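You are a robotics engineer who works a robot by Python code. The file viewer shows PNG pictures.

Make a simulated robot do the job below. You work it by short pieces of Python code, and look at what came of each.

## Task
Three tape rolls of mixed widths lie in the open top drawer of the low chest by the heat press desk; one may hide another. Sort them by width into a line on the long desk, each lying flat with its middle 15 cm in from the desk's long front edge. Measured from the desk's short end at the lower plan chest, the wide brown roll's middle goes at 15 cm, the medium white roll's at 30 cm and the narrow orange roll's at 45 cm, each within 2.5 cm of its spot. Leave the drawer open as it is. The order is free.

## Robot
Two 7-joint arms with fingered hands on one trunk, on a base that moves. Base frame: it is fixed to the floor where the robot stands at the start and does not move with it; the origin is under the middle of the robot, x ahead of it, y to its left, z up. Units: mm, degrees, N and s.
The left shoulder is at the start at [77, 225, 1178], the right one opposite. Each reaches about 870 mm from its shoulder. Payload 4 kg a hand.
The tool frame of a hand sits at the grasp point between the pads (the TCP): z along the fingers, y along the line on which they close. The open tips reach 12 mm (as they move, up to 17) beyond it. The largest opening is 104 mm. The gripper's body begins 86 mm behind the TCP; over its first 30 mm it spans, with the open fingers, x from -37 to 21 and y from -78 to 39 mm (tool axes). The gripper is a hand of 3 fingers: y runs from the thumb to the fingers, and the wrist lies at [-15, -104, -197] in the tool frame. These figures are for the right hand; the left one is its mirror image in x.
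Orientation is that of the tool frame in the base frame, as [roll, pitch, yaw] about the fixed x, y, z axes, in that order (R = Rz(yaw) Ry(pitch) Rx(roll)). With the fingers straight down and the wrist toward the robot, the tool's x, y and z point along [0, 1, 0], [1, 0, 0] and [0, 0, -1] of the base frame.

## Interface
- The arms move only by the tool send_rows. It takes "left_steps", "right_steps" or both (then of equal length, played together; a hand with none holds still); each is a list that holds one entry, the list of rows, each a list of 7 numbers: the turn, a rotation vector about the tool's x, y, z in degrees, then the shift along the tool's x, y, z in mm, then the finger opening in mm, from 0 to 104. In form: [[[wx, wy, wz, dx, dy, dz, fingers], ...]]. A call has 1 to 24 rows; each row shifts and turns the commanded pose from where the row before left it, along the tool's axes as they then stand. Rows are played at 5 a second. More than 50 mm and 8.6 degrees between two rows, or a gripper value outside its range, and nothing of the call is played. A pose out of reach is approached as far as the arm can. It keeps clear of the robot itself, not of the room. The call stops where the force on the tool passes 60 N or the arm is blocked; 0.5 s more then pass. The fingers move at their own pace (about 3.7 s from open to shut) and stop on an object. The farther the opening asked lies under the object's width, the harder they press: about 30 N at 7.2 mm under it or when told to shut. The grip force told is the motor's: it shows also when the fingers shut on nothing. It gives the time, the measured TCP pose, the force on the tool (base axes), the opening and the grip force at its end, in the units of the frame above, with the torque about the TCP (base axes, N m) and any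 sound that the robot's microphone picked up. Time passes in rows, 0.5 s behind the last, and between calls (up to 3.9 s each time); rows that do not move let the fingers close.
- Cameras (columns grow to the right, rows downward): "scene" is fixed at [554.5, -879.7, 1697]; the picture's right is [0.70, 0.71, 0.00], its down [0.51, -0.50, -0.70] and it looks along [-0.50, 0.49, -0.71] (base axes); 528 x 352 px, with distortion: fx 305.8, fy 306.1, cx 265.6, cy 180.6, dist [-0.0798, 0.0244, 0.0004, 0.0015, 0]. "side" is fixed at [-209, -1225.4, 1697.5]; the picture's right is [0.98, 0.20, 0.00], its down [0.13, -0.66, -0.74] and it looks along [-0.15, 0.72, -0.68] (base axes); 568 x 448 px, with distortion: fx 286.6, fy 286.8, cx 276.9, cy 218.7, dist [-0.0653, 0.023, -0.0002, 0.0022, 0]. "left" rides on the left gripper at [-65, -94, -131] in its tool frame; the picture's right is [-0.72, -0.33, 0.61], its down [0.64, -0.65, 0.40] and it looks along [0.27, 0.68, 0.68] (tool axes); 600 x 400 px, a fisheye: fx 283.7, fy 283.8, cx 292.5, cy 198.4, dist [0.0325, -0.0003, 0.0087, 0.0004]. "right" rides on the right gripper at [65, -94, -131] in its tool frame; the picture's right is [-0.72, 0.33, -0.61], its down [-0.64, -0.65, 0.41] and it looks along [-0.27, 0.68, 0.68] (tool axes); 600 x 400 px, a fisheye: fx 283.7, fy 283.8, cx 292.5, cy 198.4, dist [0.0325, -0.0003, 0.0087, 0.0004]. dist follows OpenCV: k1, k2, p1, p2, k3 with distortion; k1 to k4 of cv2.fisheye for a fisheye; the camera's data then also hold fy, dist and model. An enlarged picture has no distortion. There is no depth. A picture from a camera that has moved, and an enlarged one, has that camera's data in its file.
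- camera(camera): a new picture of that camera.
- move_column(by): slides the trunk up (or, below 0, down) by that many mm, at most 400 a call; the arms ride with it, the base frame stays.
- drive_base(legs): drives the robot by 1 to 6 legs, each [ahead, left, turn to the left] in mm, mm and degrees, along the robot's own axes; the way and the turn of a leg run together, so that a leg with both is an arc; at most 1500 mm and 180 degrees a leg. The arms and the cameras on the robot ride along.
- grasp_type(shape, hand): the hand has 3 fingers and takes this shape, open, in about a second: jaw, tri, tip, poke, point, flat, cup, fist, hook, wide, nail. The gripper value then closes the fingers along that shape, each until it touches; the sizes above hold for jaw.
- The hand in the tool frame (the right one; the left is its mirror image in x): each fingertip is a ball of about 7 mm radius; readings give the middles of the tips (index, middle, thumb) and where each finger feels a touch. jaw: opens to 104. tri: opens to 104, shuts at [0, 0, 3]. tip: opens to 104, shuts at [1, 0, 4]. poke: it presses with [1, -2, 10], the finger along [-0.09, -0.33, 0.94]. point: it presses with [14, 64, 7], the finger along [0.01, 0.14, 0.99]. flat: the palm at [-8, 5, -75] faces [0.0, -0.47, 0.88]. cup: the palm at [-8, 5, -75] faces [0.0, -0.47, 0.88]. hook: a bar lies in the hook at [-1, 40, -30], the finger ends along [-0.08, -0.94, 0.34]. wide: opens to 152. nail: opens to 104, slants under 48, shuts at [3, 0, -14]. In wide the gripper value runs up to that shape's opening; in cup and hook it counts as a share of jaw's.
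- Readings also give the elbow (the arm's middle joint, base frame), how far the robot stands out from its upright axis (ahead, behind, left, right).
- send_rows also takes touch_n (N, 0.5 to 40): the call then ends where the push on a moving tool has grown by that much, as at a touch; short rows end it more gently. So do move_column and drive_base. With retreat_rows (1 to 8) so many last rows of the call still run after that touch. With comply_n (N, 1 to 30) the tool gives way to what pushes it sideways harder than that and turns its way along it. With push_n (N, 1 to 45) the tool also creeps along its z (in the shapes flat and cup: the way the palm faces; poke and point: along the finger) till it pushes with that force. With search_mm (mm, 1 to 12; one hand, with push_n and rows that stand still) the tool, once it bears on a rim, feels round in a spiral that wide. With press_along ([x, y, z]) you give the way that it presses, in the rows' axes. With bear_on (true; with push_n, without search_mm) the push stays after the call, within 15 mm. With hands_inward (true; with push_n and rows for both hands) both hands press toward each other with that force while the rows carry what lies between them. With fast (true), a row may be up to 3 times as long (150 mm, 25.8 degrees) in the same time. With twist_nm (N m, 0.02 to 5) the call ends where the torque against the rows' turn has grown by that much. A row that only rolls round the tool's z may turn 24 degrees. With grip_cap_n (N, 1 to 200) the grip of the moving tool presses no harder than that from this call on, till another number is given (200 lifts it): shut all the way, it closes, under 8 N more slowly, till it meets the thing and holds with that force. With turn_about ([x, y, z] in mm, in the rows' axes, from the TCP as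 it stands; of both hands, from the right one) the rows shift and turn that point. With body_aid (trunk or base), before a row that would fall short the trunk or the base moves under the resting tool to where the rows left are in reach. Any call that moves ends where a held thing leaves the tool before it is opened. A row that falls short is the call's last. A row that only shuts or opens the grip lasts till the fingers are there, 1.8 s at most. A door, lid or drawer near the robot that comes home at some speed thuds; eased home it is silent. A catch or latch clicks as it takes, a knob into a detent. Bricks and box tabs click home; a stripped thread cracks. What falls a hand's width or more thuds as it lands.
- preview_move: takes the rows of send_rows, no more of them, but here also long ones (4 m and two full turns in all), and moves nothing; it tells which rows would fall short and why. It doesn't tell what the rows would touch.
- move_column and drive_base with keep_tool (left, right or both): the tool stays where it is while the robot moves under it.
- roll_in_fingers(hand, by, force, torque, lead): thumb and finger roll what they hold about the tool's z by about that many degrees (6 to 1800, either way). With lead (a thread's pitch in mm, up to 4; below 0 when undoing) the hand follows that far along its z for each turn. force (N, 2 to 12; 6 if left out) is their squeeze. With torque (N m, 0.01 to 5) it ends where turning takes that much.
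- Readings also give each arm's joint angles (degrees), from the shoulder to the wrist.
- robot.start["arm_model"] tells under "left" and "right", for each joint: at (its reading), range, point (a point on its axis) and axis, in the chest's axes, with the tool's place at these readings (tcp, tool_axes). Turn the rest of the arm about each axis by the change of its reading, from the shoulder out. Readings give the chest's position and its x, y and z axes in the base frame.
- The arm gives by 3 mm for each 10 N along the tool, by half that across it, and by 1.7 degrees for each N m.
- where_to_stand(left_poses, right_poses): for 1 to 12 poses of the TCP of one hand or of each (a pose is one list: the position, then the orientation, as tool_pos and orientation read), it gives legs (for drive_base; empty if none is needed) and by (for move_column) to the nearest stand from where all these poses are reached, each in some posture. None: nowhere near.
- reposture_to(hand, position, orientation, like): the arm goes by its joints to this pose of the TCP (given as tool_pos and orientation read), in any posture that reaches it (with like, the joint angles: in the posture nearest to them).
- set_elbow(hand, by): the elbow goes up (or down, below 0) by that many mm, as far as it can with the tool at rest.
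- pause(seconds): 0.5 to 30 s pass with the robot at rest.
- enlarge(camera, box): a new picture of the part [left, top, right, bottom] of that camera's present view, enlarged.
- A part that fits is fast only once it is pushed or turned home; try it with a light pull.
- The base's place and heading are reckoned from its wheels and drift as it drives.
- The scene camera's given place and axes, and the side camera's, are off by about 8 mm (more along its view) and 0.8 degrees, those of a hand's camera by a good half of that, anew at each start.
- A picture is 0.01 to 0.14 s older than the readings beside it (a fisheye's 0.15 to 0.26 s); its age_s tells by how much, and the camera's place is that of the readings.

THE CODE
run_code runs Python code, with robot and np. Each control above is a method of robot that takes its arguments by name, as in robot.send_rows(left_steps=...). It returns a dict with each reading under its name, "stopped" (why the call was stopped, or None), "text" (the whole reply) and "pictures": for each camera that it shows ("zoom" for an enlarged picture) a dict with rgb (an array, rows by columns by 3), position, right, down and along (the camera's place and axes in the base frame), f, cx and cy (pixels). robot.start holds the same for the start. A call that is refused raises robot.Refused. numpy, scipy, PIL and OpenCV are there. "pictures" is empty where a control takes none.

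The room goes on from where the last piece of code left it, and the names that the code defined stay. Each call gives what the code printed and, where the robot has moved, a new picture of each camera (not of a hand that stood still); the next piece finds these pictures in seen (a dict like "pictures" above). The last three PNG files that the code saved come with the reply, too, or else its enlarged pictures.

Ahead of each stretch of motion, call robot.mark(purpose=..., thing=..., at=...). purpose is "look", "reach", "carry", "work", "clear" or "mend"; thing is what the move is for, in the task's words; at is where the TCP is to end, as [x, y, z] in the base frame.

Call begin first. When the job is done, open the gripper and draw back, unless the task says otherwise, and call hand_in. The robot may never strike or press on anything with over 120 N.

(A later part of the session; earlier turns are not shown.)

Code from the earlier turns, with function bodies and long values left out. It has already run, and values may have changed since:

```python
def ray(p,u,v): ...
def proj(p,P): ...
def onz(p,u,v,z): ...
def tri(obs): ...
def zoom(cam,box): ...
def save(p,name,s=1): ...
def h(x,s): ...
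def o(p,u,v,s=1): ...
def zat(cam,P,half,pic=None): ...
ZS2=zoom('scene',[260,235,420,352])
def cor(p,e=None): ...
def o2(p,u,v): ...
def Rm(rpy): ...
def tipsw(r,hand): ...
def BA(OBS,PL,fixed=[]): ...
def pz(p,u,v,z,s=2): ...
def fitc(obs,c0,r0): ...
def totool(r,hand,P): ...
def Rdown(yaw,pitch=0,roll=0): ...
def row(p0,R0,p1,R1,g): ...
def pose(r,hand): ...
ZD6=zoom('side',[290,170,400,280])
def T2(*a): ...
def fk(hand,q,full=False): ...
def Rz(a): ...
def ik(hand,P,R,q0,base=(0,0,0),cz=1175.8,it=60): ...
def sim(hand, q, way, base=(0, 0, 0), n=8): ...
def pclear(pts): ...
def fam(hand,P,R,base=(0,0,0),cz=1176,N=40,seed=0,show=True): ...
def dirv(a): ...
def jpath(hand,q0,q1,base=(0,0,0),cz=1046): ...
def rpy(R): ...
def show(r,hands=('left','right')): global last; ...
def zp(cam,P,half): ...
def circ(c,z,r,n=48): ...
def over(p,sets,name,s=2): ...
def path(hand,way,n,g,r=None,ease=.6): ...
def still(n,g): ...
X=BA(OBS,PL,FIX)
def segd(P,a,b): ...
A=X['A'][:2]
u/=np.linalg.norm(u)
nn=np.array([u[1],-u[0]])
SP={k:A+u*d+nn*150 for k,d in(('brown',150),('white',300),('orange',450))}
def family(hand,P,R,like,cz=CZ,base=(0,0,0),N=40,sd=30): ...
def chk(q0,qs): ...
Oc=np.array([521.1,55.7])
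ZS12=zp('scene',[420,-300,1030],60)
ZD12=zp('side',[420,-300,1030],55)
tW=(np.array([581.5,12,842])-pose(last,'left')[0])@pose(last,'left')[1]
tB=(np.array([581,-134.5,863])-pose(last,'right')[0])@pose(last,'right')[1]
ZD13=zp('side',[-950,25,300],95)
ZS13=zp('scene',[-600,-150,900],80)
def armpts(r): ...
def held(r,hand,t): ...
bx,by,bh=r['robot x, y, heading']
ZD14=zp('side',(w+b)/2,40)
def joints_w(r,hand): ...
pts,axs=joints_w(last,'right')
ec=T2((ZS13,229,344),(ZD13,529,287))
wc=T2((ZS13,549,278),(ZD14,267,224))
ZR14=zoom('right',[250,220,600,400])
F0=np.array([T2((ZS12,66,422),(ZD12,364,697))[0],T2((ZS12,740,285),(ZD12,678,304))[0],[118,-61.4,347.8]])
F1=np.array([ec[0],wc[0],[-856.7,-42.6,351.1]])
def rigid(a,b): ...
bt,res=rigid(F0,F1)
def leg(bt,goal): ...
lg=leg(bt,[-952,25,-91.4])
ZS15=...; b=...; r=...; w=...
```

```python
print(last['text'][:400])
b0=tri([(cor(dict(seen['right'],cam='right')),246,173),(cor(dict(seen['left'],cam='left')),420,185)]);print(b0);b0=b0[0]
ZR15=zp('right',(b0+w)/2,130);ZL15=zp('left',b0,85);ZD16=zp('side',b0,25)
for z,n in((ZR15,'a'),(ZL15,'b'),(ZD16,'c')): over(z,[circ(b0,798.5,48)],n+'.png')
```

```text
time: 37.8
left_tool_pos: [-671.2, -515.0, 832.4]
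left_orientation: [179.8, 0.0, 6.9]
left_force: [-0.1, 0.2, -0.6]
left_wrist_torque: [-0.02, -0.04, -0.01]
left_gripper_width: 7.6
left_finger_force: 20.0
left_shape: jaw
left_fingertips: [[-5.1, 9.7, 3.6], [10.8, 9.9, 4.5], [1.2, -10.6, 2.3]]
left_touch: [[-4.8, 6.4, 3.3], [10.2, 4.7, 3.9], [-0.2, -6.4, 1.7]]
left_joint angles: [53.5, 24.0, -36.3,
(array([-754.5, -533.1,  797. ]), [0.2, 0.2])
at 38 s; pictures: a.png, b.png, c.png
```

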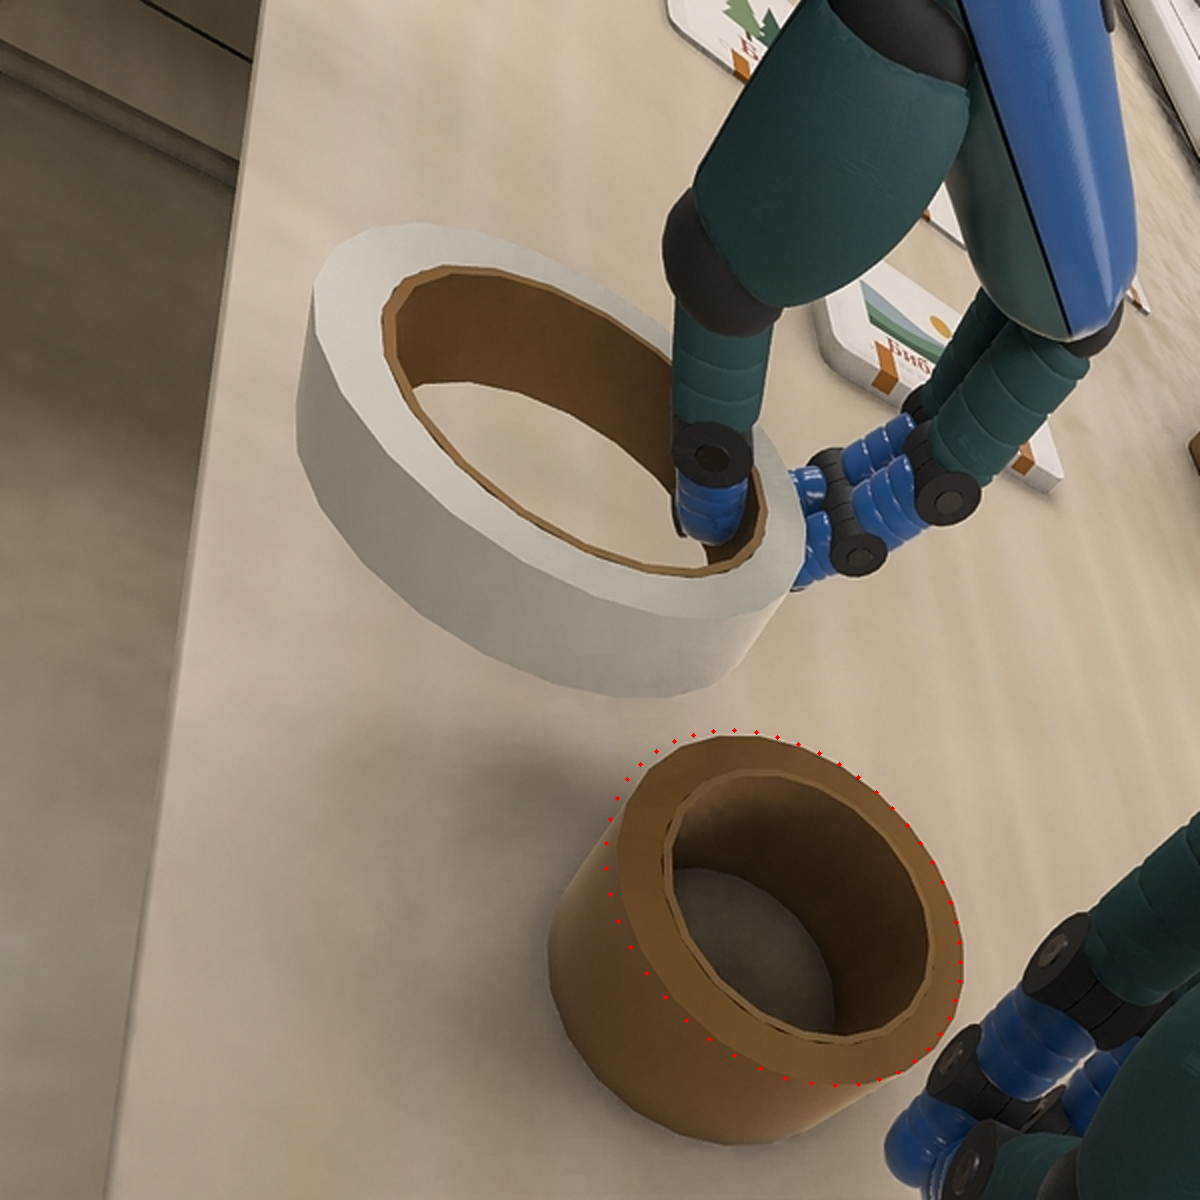

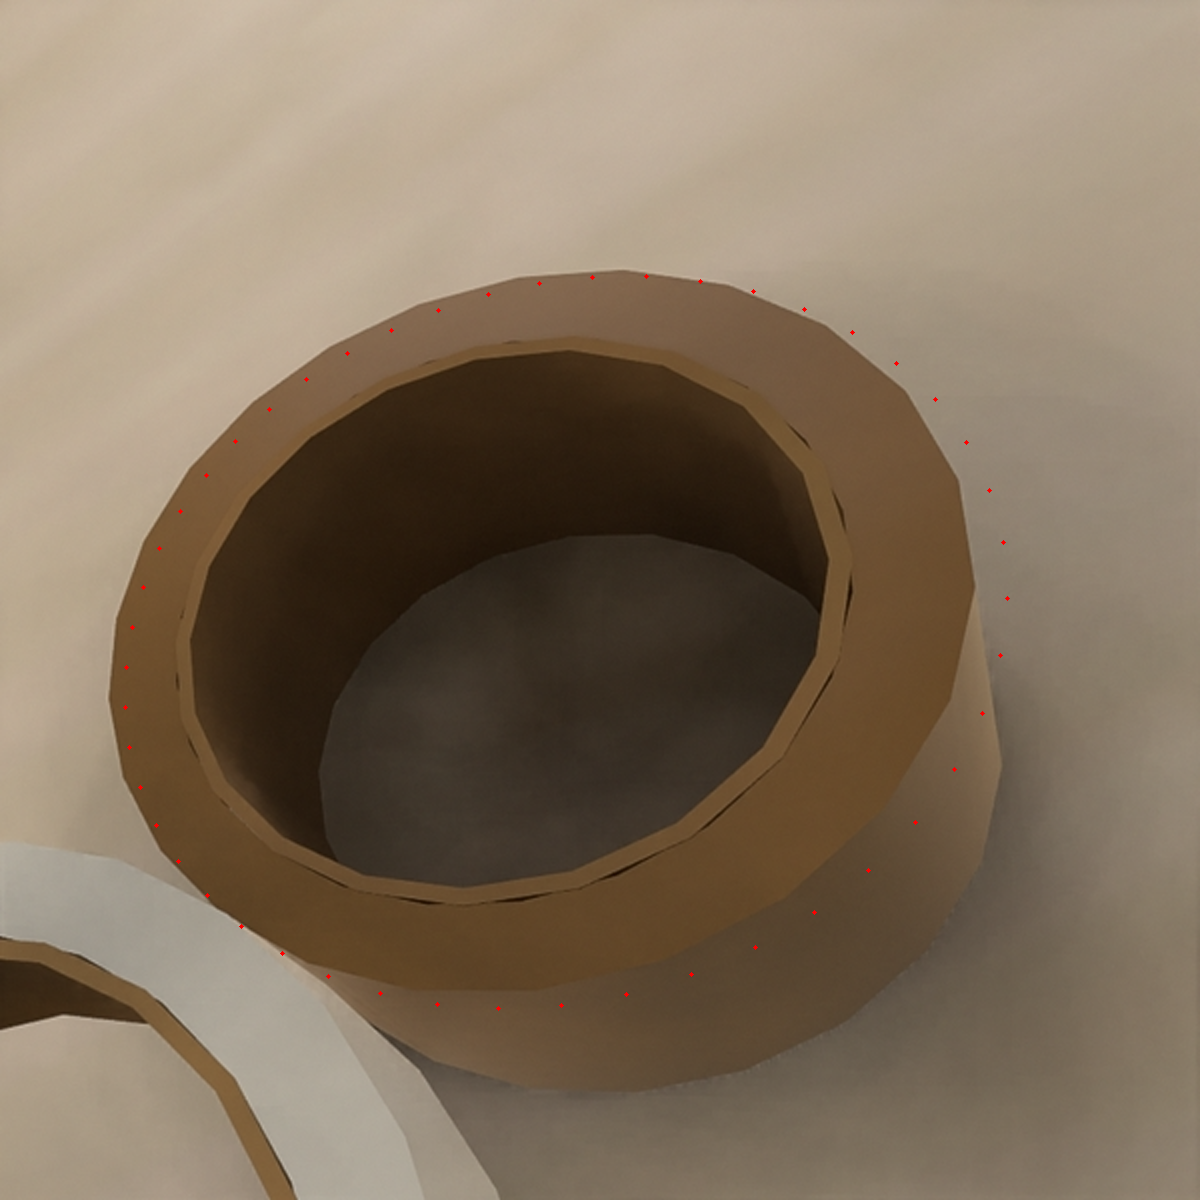

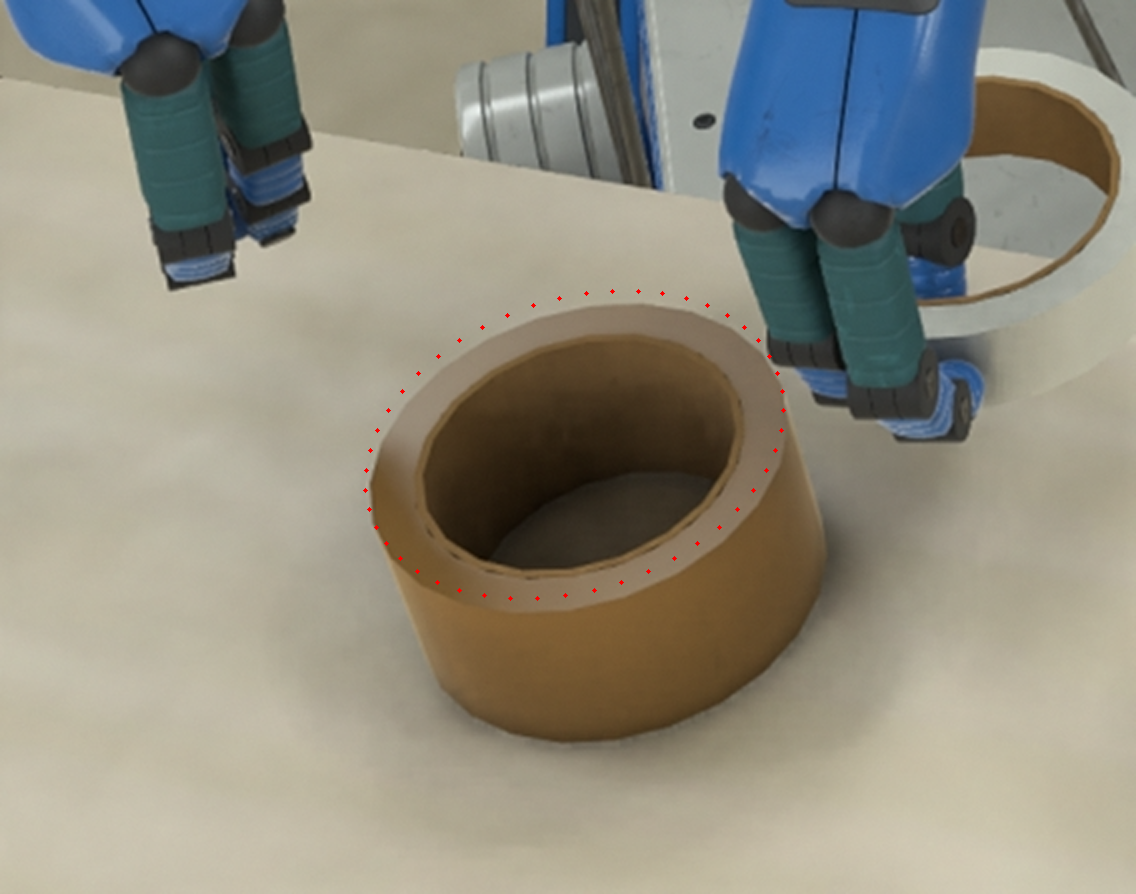

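```python
fb=fitc([(ZR15,[(616,860),(650,770),(740,735),(890,803),(964,960),(930,1052),(850,1084),(705,1027)]),(ZL15,[(109,697),(190,467),(420,303),(620,269),(825,323),(958,478),(950,700),(785,897),(535,990),(325,962),(160,850)])],b0,48);print(fb)
fw=fitc([(ZD16,[(370,490),(420,385),(540,316),(640,304),(740,333),(785,420),(720,528),(610,592),(520,611),(410,579)]),(ZS15,[(362,560),(378,533),(415,517),(400,588),(440,586)])],b0,48);print(fw)
YR=-36;g2=np.r_[fb[0][:2]-41*dirv(YR),779]
rr=path('right',[(g2+[-6,0,48],Rdown(YR)),(g2,Rdown(YR))],9,[32]*8+[28],ease=.8)+still(3,0)
pv=robot.preview_move(right_steps=[rr]);print(pv['text'],g2)
print(np.cumsum(np.array(rr)[:,5]).round())
```

```text
(array([-753.5, -536.8,  796.6,   48.4]), np.float64(0.9))
(array([-753.7, -535.6,  796.9,   48. ]), np.float64(3.3))
every row is in reach
right fingertips at the last pose, as now bent (base frame): [[-783.0, -511.0, 776.0], [-793.0, -523.0, 777.0], [-790.0, -515.0, 780.0]] [-786.66969677 -512.70080466  779.        ]
[ 1.  4. 10. 18. 28. 40. 53. 64. 70. 70. 70. 70.]
at 38 s; pictures: scene, side
```

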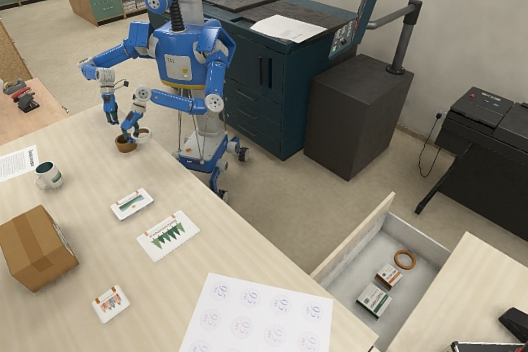

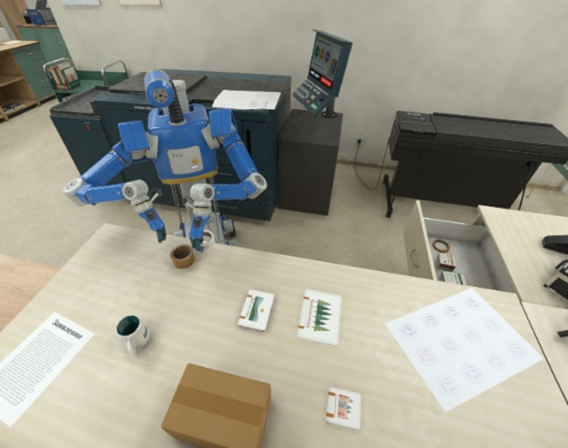

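```python
robot.mark(purpose='mend',thing='wide brown roll',at=g2.round().tolist())
rr=path('right',[(g2+[-4,0,48],Rdown(YR)),(g2,Rdown(YR))],10,[32]*9+[28],ease=.8)+still(3,0)
r=robot.send_rows(right_steps=[rr],grip_cap_n=20);show(r,['right'])
if not r['stopped'] and r['right_gripper_width']>5 and len(r.get('right_touch',[]))>=2:
    rg2=r;p,R=pose(r,'right');tB=(np.r_[fb[0][:2],797.5]-p)@R;print(tB)
    bx,by,bh=r['robot x, y, heading'];Rb=Rz(bh)
    w=held(r,'left',tW);cb=w+Rb@[0,-150,0];R1=Rdown(bh+22);P1=cb-R1@tB;P1[2]=p[2]+25
    pl,Rl=pose(r,'left')
    robot.mark(purpose='carry',thing='wide brown roll and medium white roll',at=[-1113,-518,780])
    r=robot.send_rows(right_steps=[path('right',[(p+[-4,0,14],R),(P1,R1)],5,0)],left_steps=[still(2,0)+path('left',[(pl-[0,0,30],Rl)],3,0)]);show(r,['right'])
    if not r['stopped']:
        lg=leg(np.array(r['robot x, y, heading']),[-960,25,-90.6]);print(lg)
        r=robot.drive_base(legs=[lg]);show(r)
        w,b=held(r,'left',tW),held(r,'right',tB);print(w,b)
        s3=[circ(w,w[2],48),circ(b,b[2],48)]
        ZD17=zp('side',(w+b)/2+[-40,40,0],42);ZS17=zp('scene',(w+b)/2+[-40,40,0],30);ZL17=zp('left',b,120)
        over(ZD17,s3,'a.png');over(ZS17,s3,'b.png');over(ZL17,s3,'c.png')
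```

```text
t 42.2 stopped None base [-970.9, 29.8, -61.1] chest [-968.8, 24.3, 1046.0] out [672.0, 332.0, 365.0, 504.0]
  right {'tool_pos': [-786.9, -511.7, 780.3], 'orientation': [179.8, -0.2, 54.0], 'force': [0.1, -0.2, 0.3], 'mean force': [-0.19, -0.15, 0.11], 'wrist_torque': [0.02, -0.04, -0.07], 'gripper_width': 8.6, 'finger_force': 17.2, 'shape': 'jaw', 'fingertips': [[7.0, 11.1, 3.8], [-10.1, 13.2, 3.5], [-0.7, -12.9, 2.5]], 'touch': [[7.6, 7.3, 3.7], [-12.4, 8.4, 4.9], [0.5, -7.4, 2.9]], 'joint angles': [47.0, 51.6, -47.9, 114.6, 46.9, -70.4, 40.5], 'elbow': [-1199.7, -446.6, 934.7], "joints allow a turn about the tool's z of": [50.0, -170.0]}
[ -0.61425582  41.83436999 -17.05632367]
t 43.6 stopped None base [-970.9, 29.8, -61.1] chest [-969.2, 24.3, 1046.0] out [673.0, 332.0, 367.0, 543.0]
  right {'tool_pos': [-839.1, -519.3, 803.1], 'orientation': [-179.9, 0.0, 50.8], 'force': [-0.3, 0.8, -0.4], 'wrist_torque': [0.01, 0.02, -0.01], 'gripper_width': 8.5, 'finger_force': 20.1, 'shape': 'jaw', 'fingertips': [[7.0, 11.1, 3.8], [-10.1, 13.2, 3.5], [0.1, -12.3, 2.6]], 'touch': [[7.1, 7.5, 3.6], [-11.9, 8.6, 4.0], [0.5, -8.1, 3.0]], 'joint angles': [43.4, 60.7, -42.5, 120.9, 51.7, -71.0, 41.2], 'elbow': [-1246.3, -435.3, 955.5], "joints allow a turn about the tool's z of": [130.0, -200.0]}
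[7.40046331246429, 9.500460133479537, -29.499999999999993]
t 45.7 stopped None base [-959.9, 24.6, -90.9] chest [-959.0, 19.5, 1045.7] out [672.0, 333.0, 367.0, 543.0]
  left {'tool_pos': [-970.4, -596.3, 804.2], 'orientation': [179.9, -0.1, -23.1], 'force': [0.2, 0.3, -0.8], 'wrist_torque': [0.0, -0.02, -0.01], 'gripper_width': 7.7, 'finger_force': 19.5, 'shape': 'jaw', 'fingertips': [[-5.0, 9.7, 4.0], [11.3, 9.3, 3.6], [-0.9, -11.1, 2.7]], 'touch': [[-5.1, 5.7, 4.1], [8.7, 4.7, 3.3], [-0.7, -6.8, 1.9]], 'joint angles': [50.8, 23.6, -37.9, 95.8, 33.1, -83.8, 33.1], 'elbow': [-670.9, -329.2, 883.2]}
  right {'tool_pos': [-1119.3, -517.5, 803.4], 'orientation': [-179.8, -0.2, 20.9], 'force': [-0.1, -0.1, -1.4], 'wrist_torque': [0.03, 0.0, -0.01], 'gripper_width': 8.6, 'finger_force': 19.5, 'shape': 'jaw', 'fingertips': [[3.9, 11.0, 4.5], [-11.2, 12.0, 3.2], [1.1, -12.3, 2.7]], 'touch': [[5.0, 6.9, 3.7], [-11.8, 7.4, 3.7], [1.3, -8.7, 3.1]], 'joint angles': [43.5, 60.6, -42.6, 120.9, 51.7, -71.1, 41.2], 'elbow': [-1430.3, -238.1, 955.6]}
[-955.65174532 -558.58122167  813.44136057] [-1104.98392298  -556.87742233   820.30794337]
at 46 s; pictures: scene, right, left, side, a.png, b.png, c.png
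```

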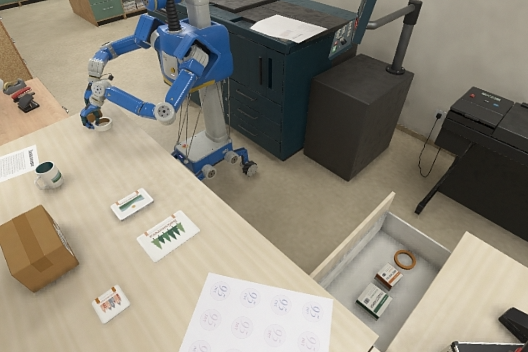

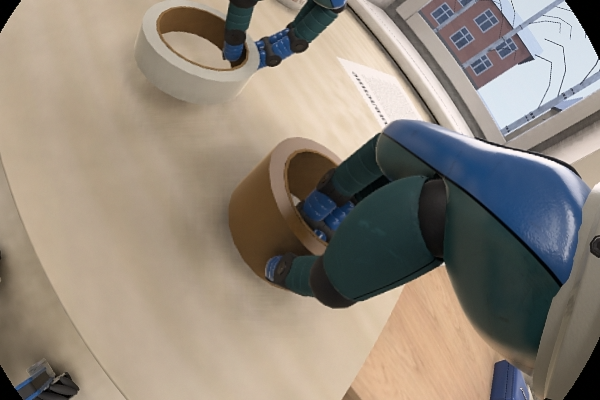

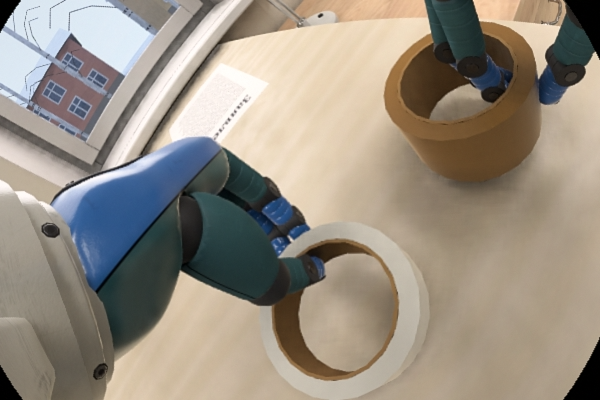

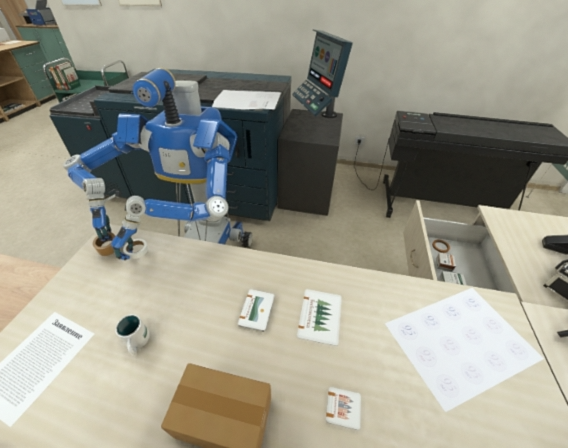

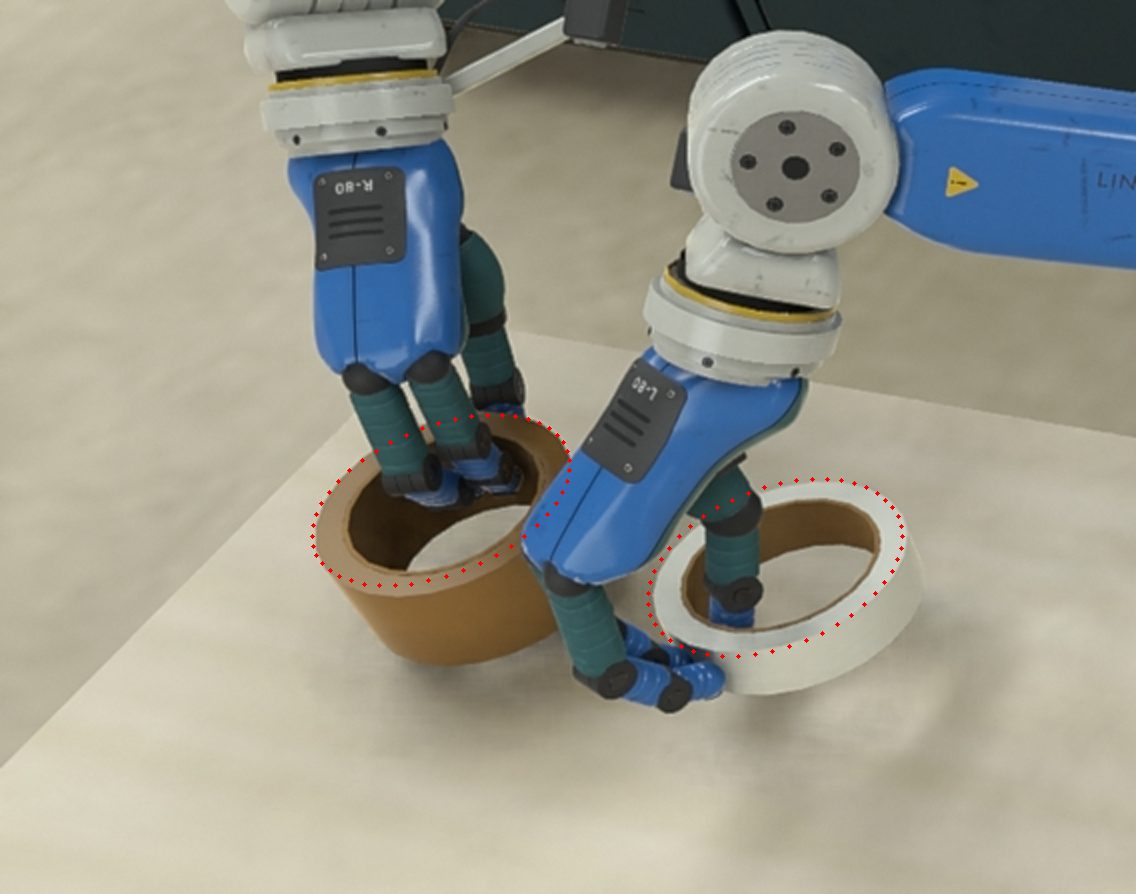

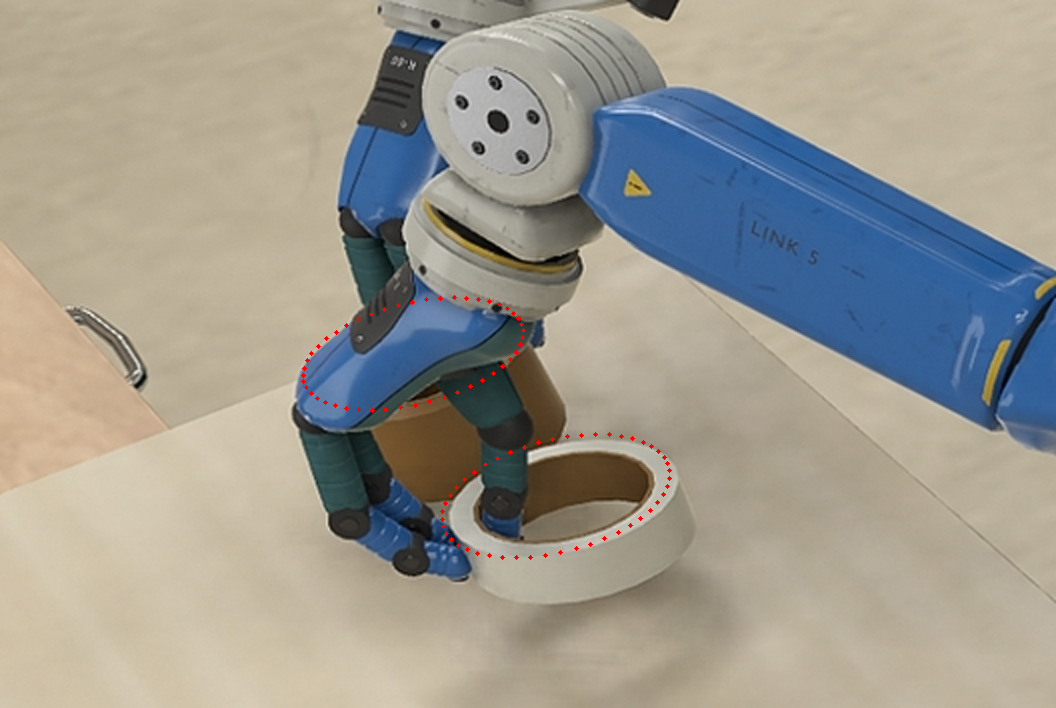

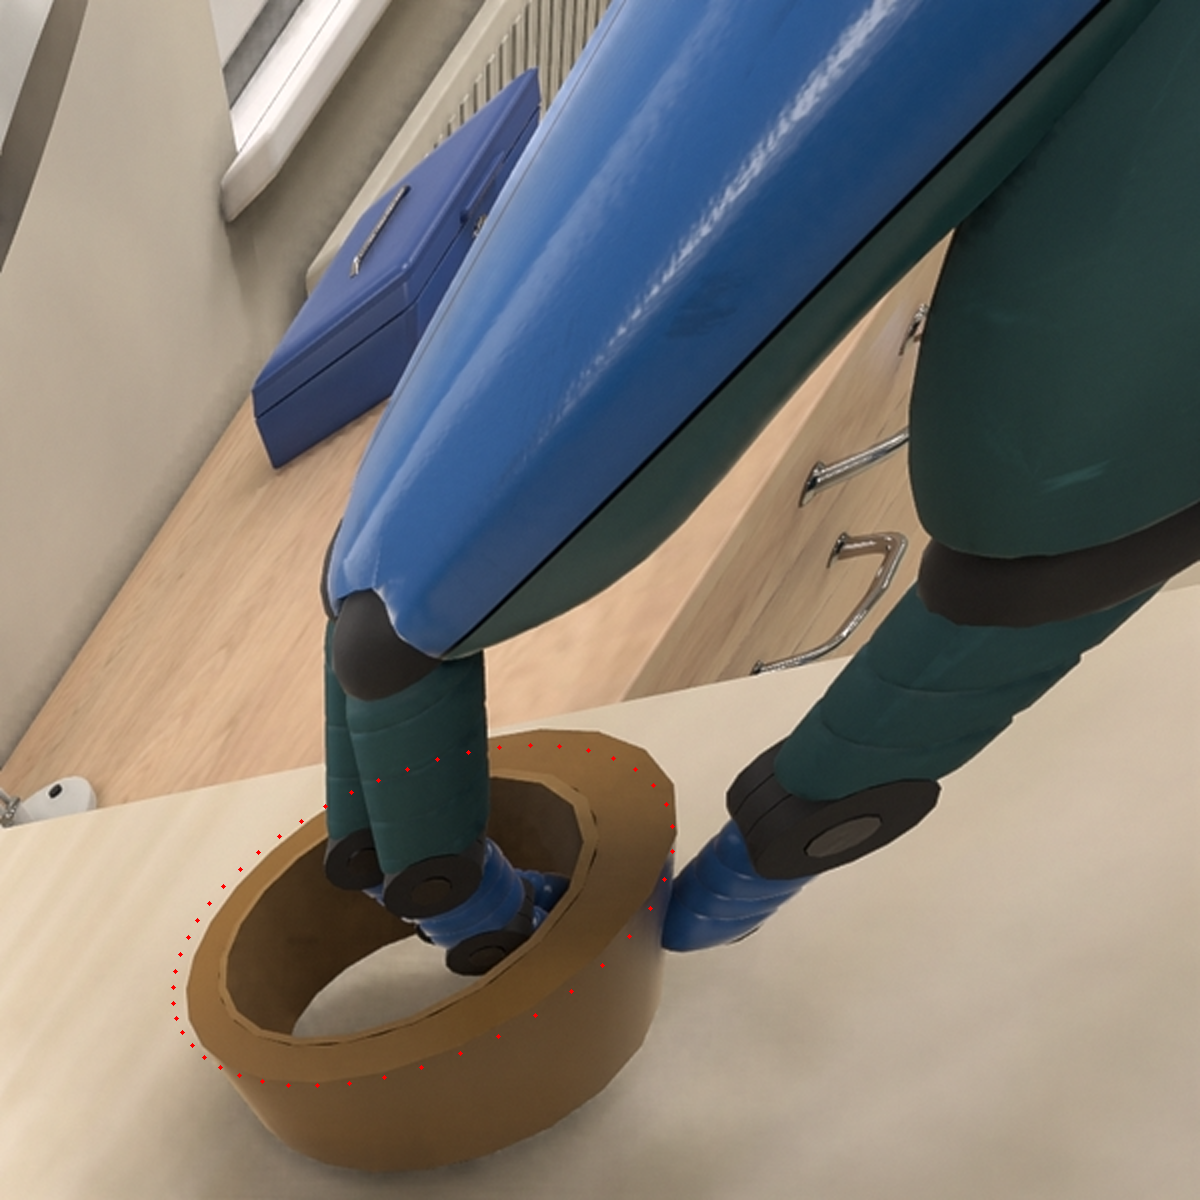

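```python
def dk(P): d=np.array(P)[:2]-A;return np.array([d@u,d@nn]).round(1)
print('end edge',[dk(pz(ZL17,a,b_,750)) for a,b_ in [(0,828),(320,768),(620,706),(850,658)]])
sr=dict(seen['right'],cam='right')
print('front edge',[dk(pz(sr,a,b_,750,1)) for a,b_ in [(10,185),(50,282),(128,398)]],'end',[dk(pz(sr,a,b_,750,1)) for a,b_ in [(402,290),(344,398)]])
print(dk(w),dk(b))
pl,Rl=pose(last,'left');pr,Rr_=pose(last,'right')
tl_=np.r_[pl[:2]+SP['white']-w[:2]-[1,0],765.5];tr_=np.r_[pr[:2]+SP['brown']-b[:2]-[1,0],780.3];print(tl_,tr_)
```

```text
end edge [array([ -8. , 522.8]), array([ -3.1, 260.2]), array([ -3.9, 159.2]), array([ -4.5, 113.3])]
front edge [array([249.6,   0.9]), array([186.5,   1. ]), array([111. ,   2.1])] end [array([ -4.2, 268.4]), array([ -7.7, 117.7])]
[294.4 150.5] [145.  152.6]
[-965.74195958 -595.89892478  765.5       ] [-1115.26271365  -515.04529643   780.3       ]
at 46 s; pictures: none, as the robot has not moved
```

```python
tl_[0]-=2;tr_[0]-=1.5
robot.mark(purpose='carry',thing='wide brown roll and medium white roll',at=tr_.round().tolist())
r=robot.send_rows(left_steps=[path('left',[(tl_+[0,0,12],Rl),(tl_,Rl)],6,0,ease=.9)],right_steps=[path('right',[(tr_+[0,0,10],Rr_),(tr_,Rr_)],6,0,ease=.9)]);show(r)
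ZL18=zp('left',np.r_[SP['brown'],775],90);ZR18=zp('right',np.r_[SP['white'],765],80)
over(ZL18,[circ(held(r,'right',tB),750,48)],'a.png',1.5);over(ZR18,[circ(held(r,'left',tW),750,48)],'b.png',1.5)
```

```text
t 47.3 stopped None base [-959.8, 24.6, -90.9] chest [-958.9, 19.7, 1045.8] out [672.0, 334.0, 371.0, 541.0]
  left {'tool_pos': [-968.6, -596.8, 765.8], 'orientation': [179.9, -0.1, -23.0], 'force': [0.4, -1.0, 1.9], 'wrist_torque': [0.0, 0.01, 0.0], 'gripper_width': 7.9, 'finger_force': 20.2, 'shape': 'jaw', 'fingertips': [[-5.0, 10.6, 3.9], [11.3, 9.3, 3.6], [-0.9, -11.1, 2.7]], 'touch': [[-5.1, 7.3, 4.2], [8.9, 3.9, 2.6], [-0.9, -6.2, 1.6]], 'joint angles': [47.5, 23.4, -39.6, 94.5, 30.8, -79.6, 32.7], 'elbow': [-667.5, -319.7, 866.4], "joints allow a turn about the tool's z of": [110.0, -70.0]}
  right {'tool_pos': [-1116.8, -515.0, 781.7], 'orientation': [-180.0, -0.1, 21.0], 'force': [-0.7, -0.5, -0.5], 'wrist_torque': [-0.02, -0.01, -0.02], 'gripper_width': 8.0, 'finger_force': 20.4, 'shape': 'jaw', 'fingertips': [[3.9, 11.0, 4.5], [-11.9, 10.9, 3.0], [0.0, -13.9, 3.1]], 'touch': [[5.0, 7.5, 3.6], [-13.3, 6.0, 2.6], [-0.4, -8.1, 2.9]], 'joint angles': [41.3, 59.6, -44.0, 120.5, 48.4, -69.2, 41.6], 'elbow': [-1428.7, -234.3, 947.7], "joints allow a turn about the tool's z of": [130.0, -200.0]}
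at 47 s; pictures: scene, right, left, side, a.png, b.png
```

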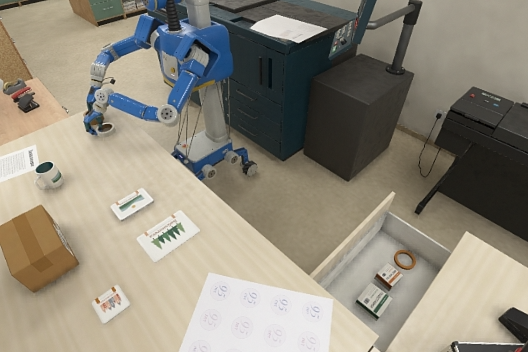

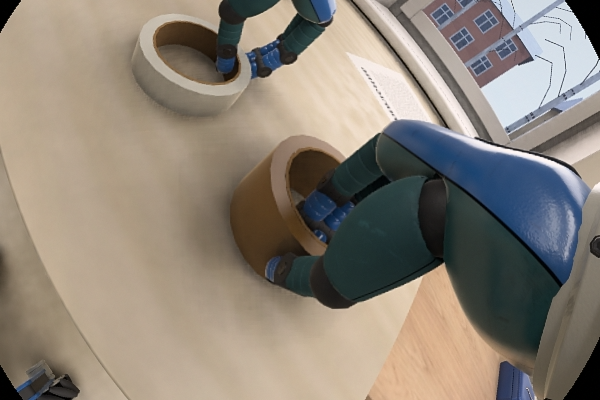

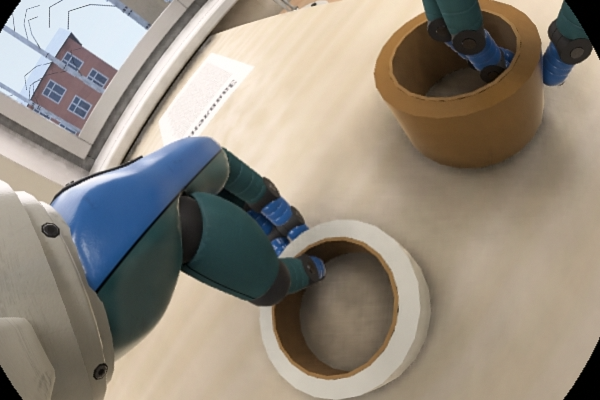

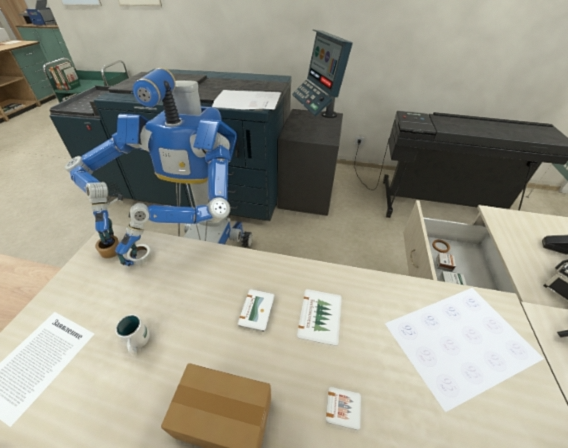

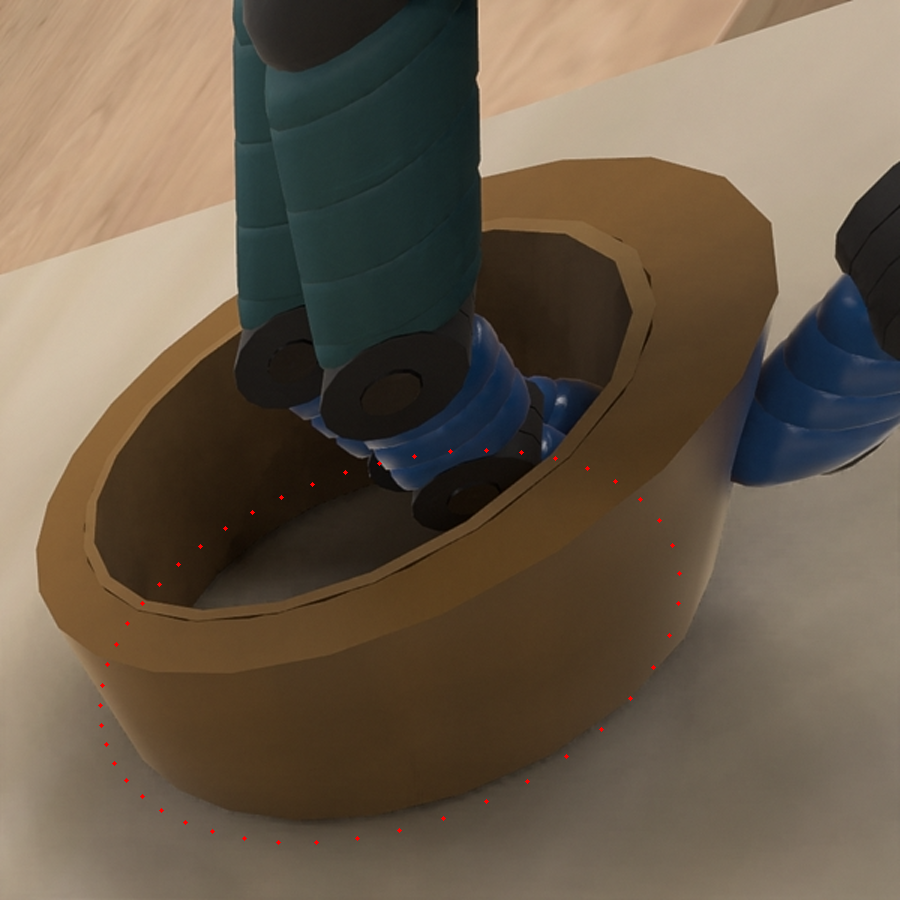

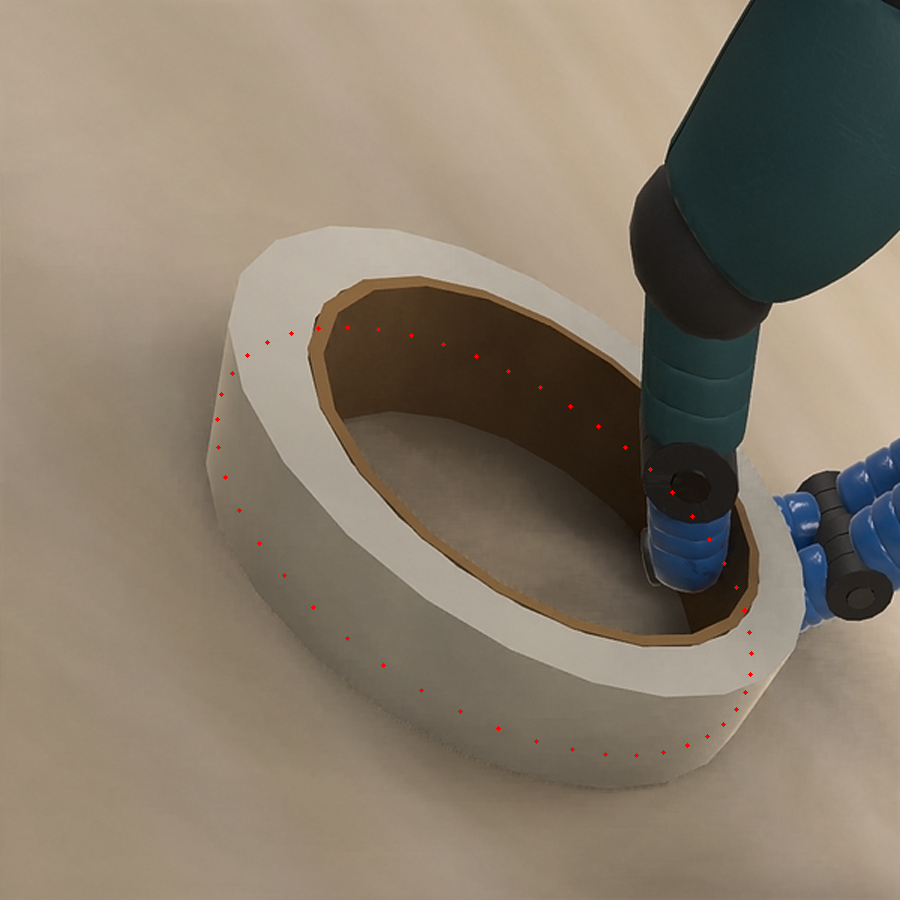

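```python
def rel(P,r=None):
    bx,by,bh=(r or last)['robot x, y, heading'];return np.array([bx,by,0])+Rz(bh)@np.array(P,float)
bh=last['robot x, y, heading'][2]
pl,Rl=pose(last,'left');pr,Rr_=pose(last,'right')
eL=rel([590,180,845]);eR=rel([540,-135,850])
lr=still(1,30)+path('left',[(pl+[2,0,40],Rl),(eL,Rdown(bh-10))],8,40,ease=.8)
rr=still(1,30)+path('right',[(pr+[0,0,42],Rr_),(eR,Rdown(bh+15))],8,34,ease=.8)
pv=robot.preview_move(left_steps=[lr],right_steps=[rr]);print(pv['text'])
if 'every row' in pv['text']:
    robot.mark(purpose='clear',thing='wide brown roll and medium white roll',at=eR.round().tolist())
    r=robot.send_rows(left_steps=[lr],right_steps=[rr]);show(r)
    goal=[circ(SP['white'],774,48),circ(SP['brown'],798,48)]
    ZD19=zp('side',[-1060,-520,770],36);ZS19=zp('scene',[-1060,-520,770],26)
    over(ZD19,goal,'a.png');over(ZS19,goal,'b.png')
```

```text
every row is in reach
left fingertips at the last pose, as now bent (base frame): [[-796.0, -578.0, 839.0], [-780.0, -579.0, 840.0], [-788.0, -557.0, 841.0]]
right fingertips at the last pose, as now bent (base frame): [[-1097.0, -523.0, 845.0], [-1112.0, -527.0, 846.0], [-1107.0, -501.0, 846.0]]
t 51.3 stopped None base [-959.9, 24.6, -90.9] chest [-958.6, 18.8, 1045.9] out [653.0, 334.0, 488.0, 528.0]
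  left {'tool_pos': [-790.2, -568.1, 842.6], 'orientation': [-179.9, -0.2, -11.1], 'force': [0.8, 0.3, 0.3], 'wrist_torque': [0.03, -0.01, 0.0], 'gripper_width': 41.1, 'finger_force': 0.1, 'shape': 'jaw', 'fingertips': [[-6.2, 27.4, 3.7], [10.8, 26.7, 4.2], [0.1, -27.2, 2.1]], 'joint angles': [38.3, 42.7, -21.4, 113.1, 41.0, -91.5, 33.3], 'elbow': [-553.0, -270.0, 883.0], "joints allow a turn about the tool's z of": [200.0, -130.0]}
  right {'tool_pos': [-1103.4, -514.3, 849.1], 'orientation': [179.9, 0.1, 14.4], 'force': [0.1, -0.1, 0.3], 'wrist_torque': [-0.02, 0.0, 0.01], 'gripper_width': 33.3, 'finger_force': 0.0, 'shape': 'jaw', 'fingertips': [[4.7, 24.0, 4.0], [-10.9, 24.1, 3.8], [-1.8, -24.9, 2.7]], 'joint angles': [49.4, 58.3, -41.0, 123.5, 51.6, -81.6, 50.6], 'elbow': [-1413.8, -265.4, 970.5], "joints allow a turn about the tool's z of": [120.0, -210.0]}
at 51 s; pictures: scene, right, left, side, a.png, b.png
```

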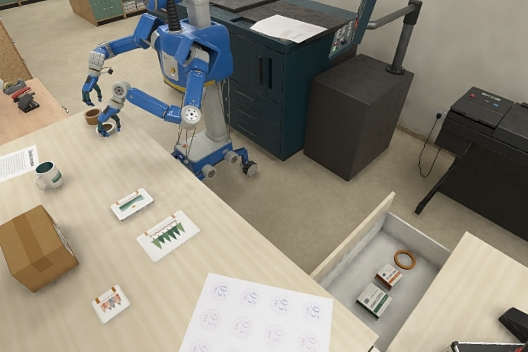

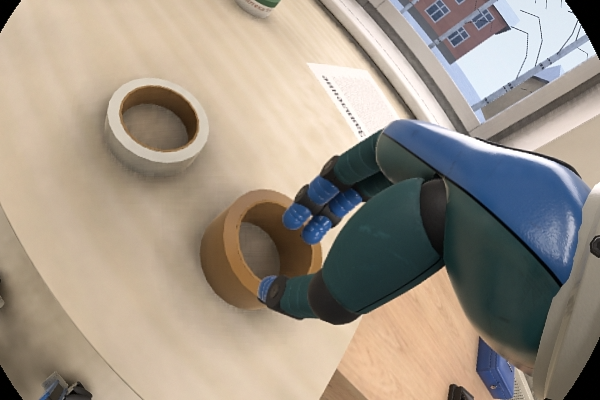

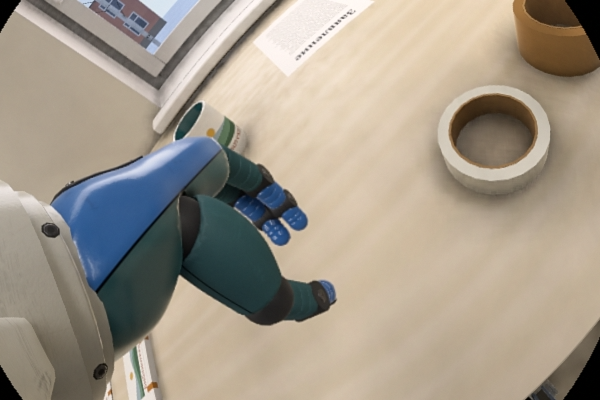

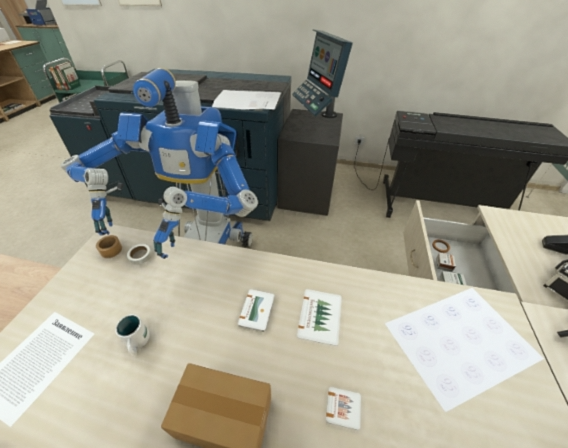

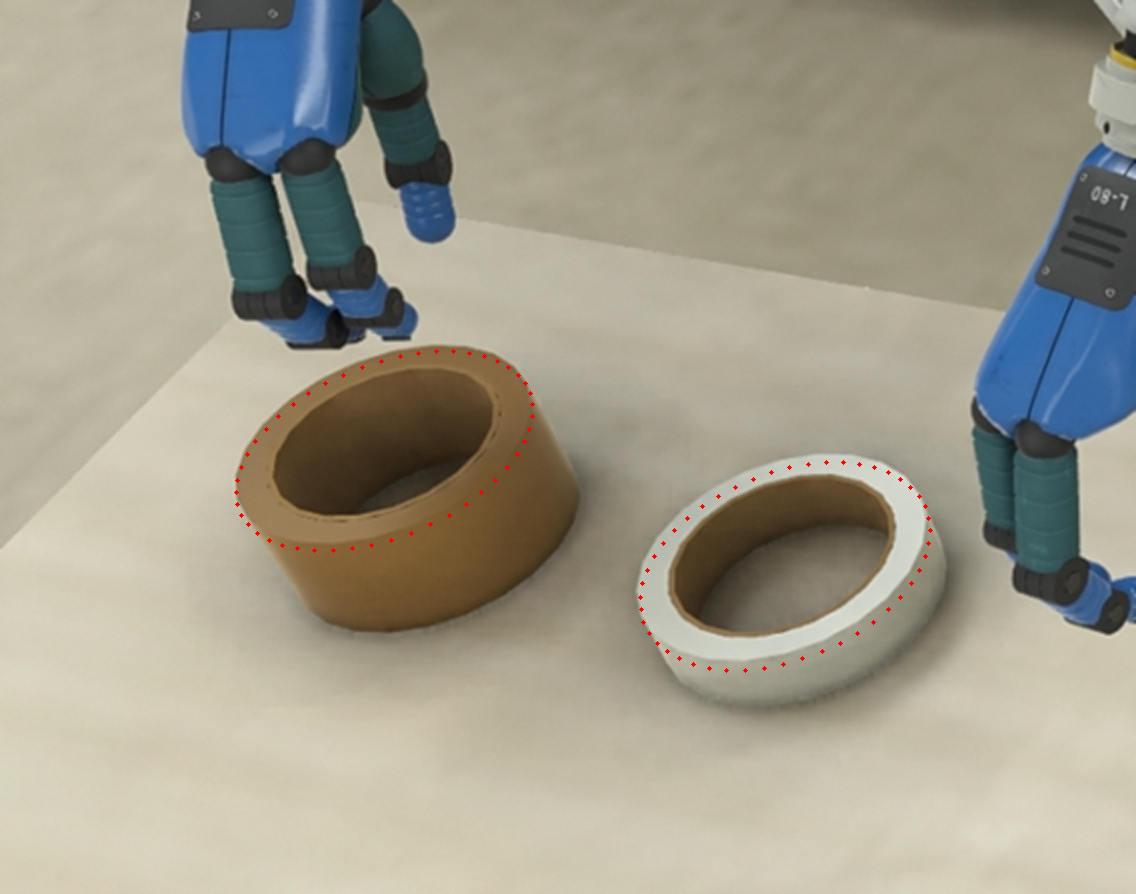

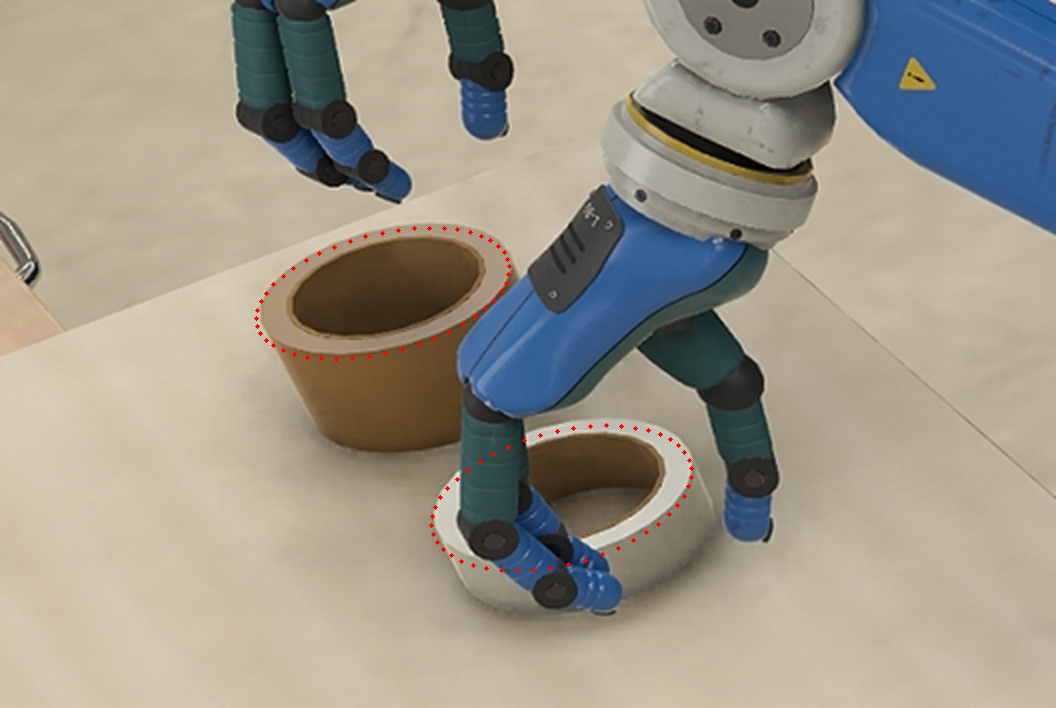

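```python
print(fitc([(ZD19,[(235,488),(320,375),(445,345),(534,400),(470,492),(320,544)]),(ZS19,[(259,313),(340,237),(440,222),(512,262),(420,339),(330,354)])],[-1100,-554,798],48),
      fitc([(ZD19,[(637,590),(715,487),(835,453),(930,520),(860,620),(730,661)]),(ZS19,[(433,512),(600,418),(692,463),(640,532)])],[-950,-558,774],48))
b1=np.array([-958,25,-26.]);l2=leg(b1,[-20,65,0]);print(l2)
YO=10;gO=np.r_[Oc+42*dirv(YO),472]
robot.mark(purpose='reach',thing='narrow orange roll',at=gO.round().tolist())
r=robot.drive_base(legs=[[0,0,65],l2]);show(r)
ref=[circ(Oc,473.8,47.8),[X[k] for k in('M1','M2','M3','M4','G1','G2','G3','G4','flBL')]]
ZR20=zp('right',[540,-60,490],90);over(ZR20,ref,'a.png')
ZL20=zp('left',[540,-40,490],80);over(ZL20,ref,'b.png')
```

```text
(array([-1101.7,  -552.4,   799.1,    48.5]), np.float64(1.2)) (array([-951.7, -555.8,  775.4,   48.3]), np.float64(0.9))
[912.7725856156613, 252.13667703620695, 26.0]
t 59.1 stopped None base [-20.5, 85.1, 3.2] chest [-20.8, 83.7, 1045.6] out [652.0, 341.0, 489.0, 527.0]
  left {'tool_pos': [554.4, 294.0, 843.0], 'orientation': [180.0, -0.1, 82.9], 'force': [0.9, -0.2, 0.2], 'wrist_torque': [0.02, 0.0, 0.0], 'gripper_width': 41.1, 'finger_force': 0.1, 'shape': 'jaw', 'fingertips': [[-6.2, 27.4, 3.7], [10.8, 26.7, 4.2], [0.1, -27.2, 2.1]], 'joint angles': [38.3, 42.8, -21.4, 113.2, 41.1, -91.7, 33.4], 'elbow': [240.5, 507.9, 885.6]}
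  right {'tool_pos': [523.0, -20.6, 850.4], 'orientation': [-179.8, 0.1, 108.5], 'force': [-1.1, -0.9, 0.8], 'wrist_torque': [-0.01, -0.05, 0.02], 'gripper_width': 33.3, 'finger_force': 0.0, 'shape': 'jaw', 'fingertips': [[4.7, 24.0, 4.0], [-10.9, 24.1, 3.8], [-1.8, -24.9, 2.7]], 'joint angles': [49.5, 58.2, -41.1, 123.5, 51.8, -81.8, 50.6], 'elbow': [299.6, -350.9, 971.0]}
at 59 s; pictures: scene, right, left, side, a.png, b.png
```

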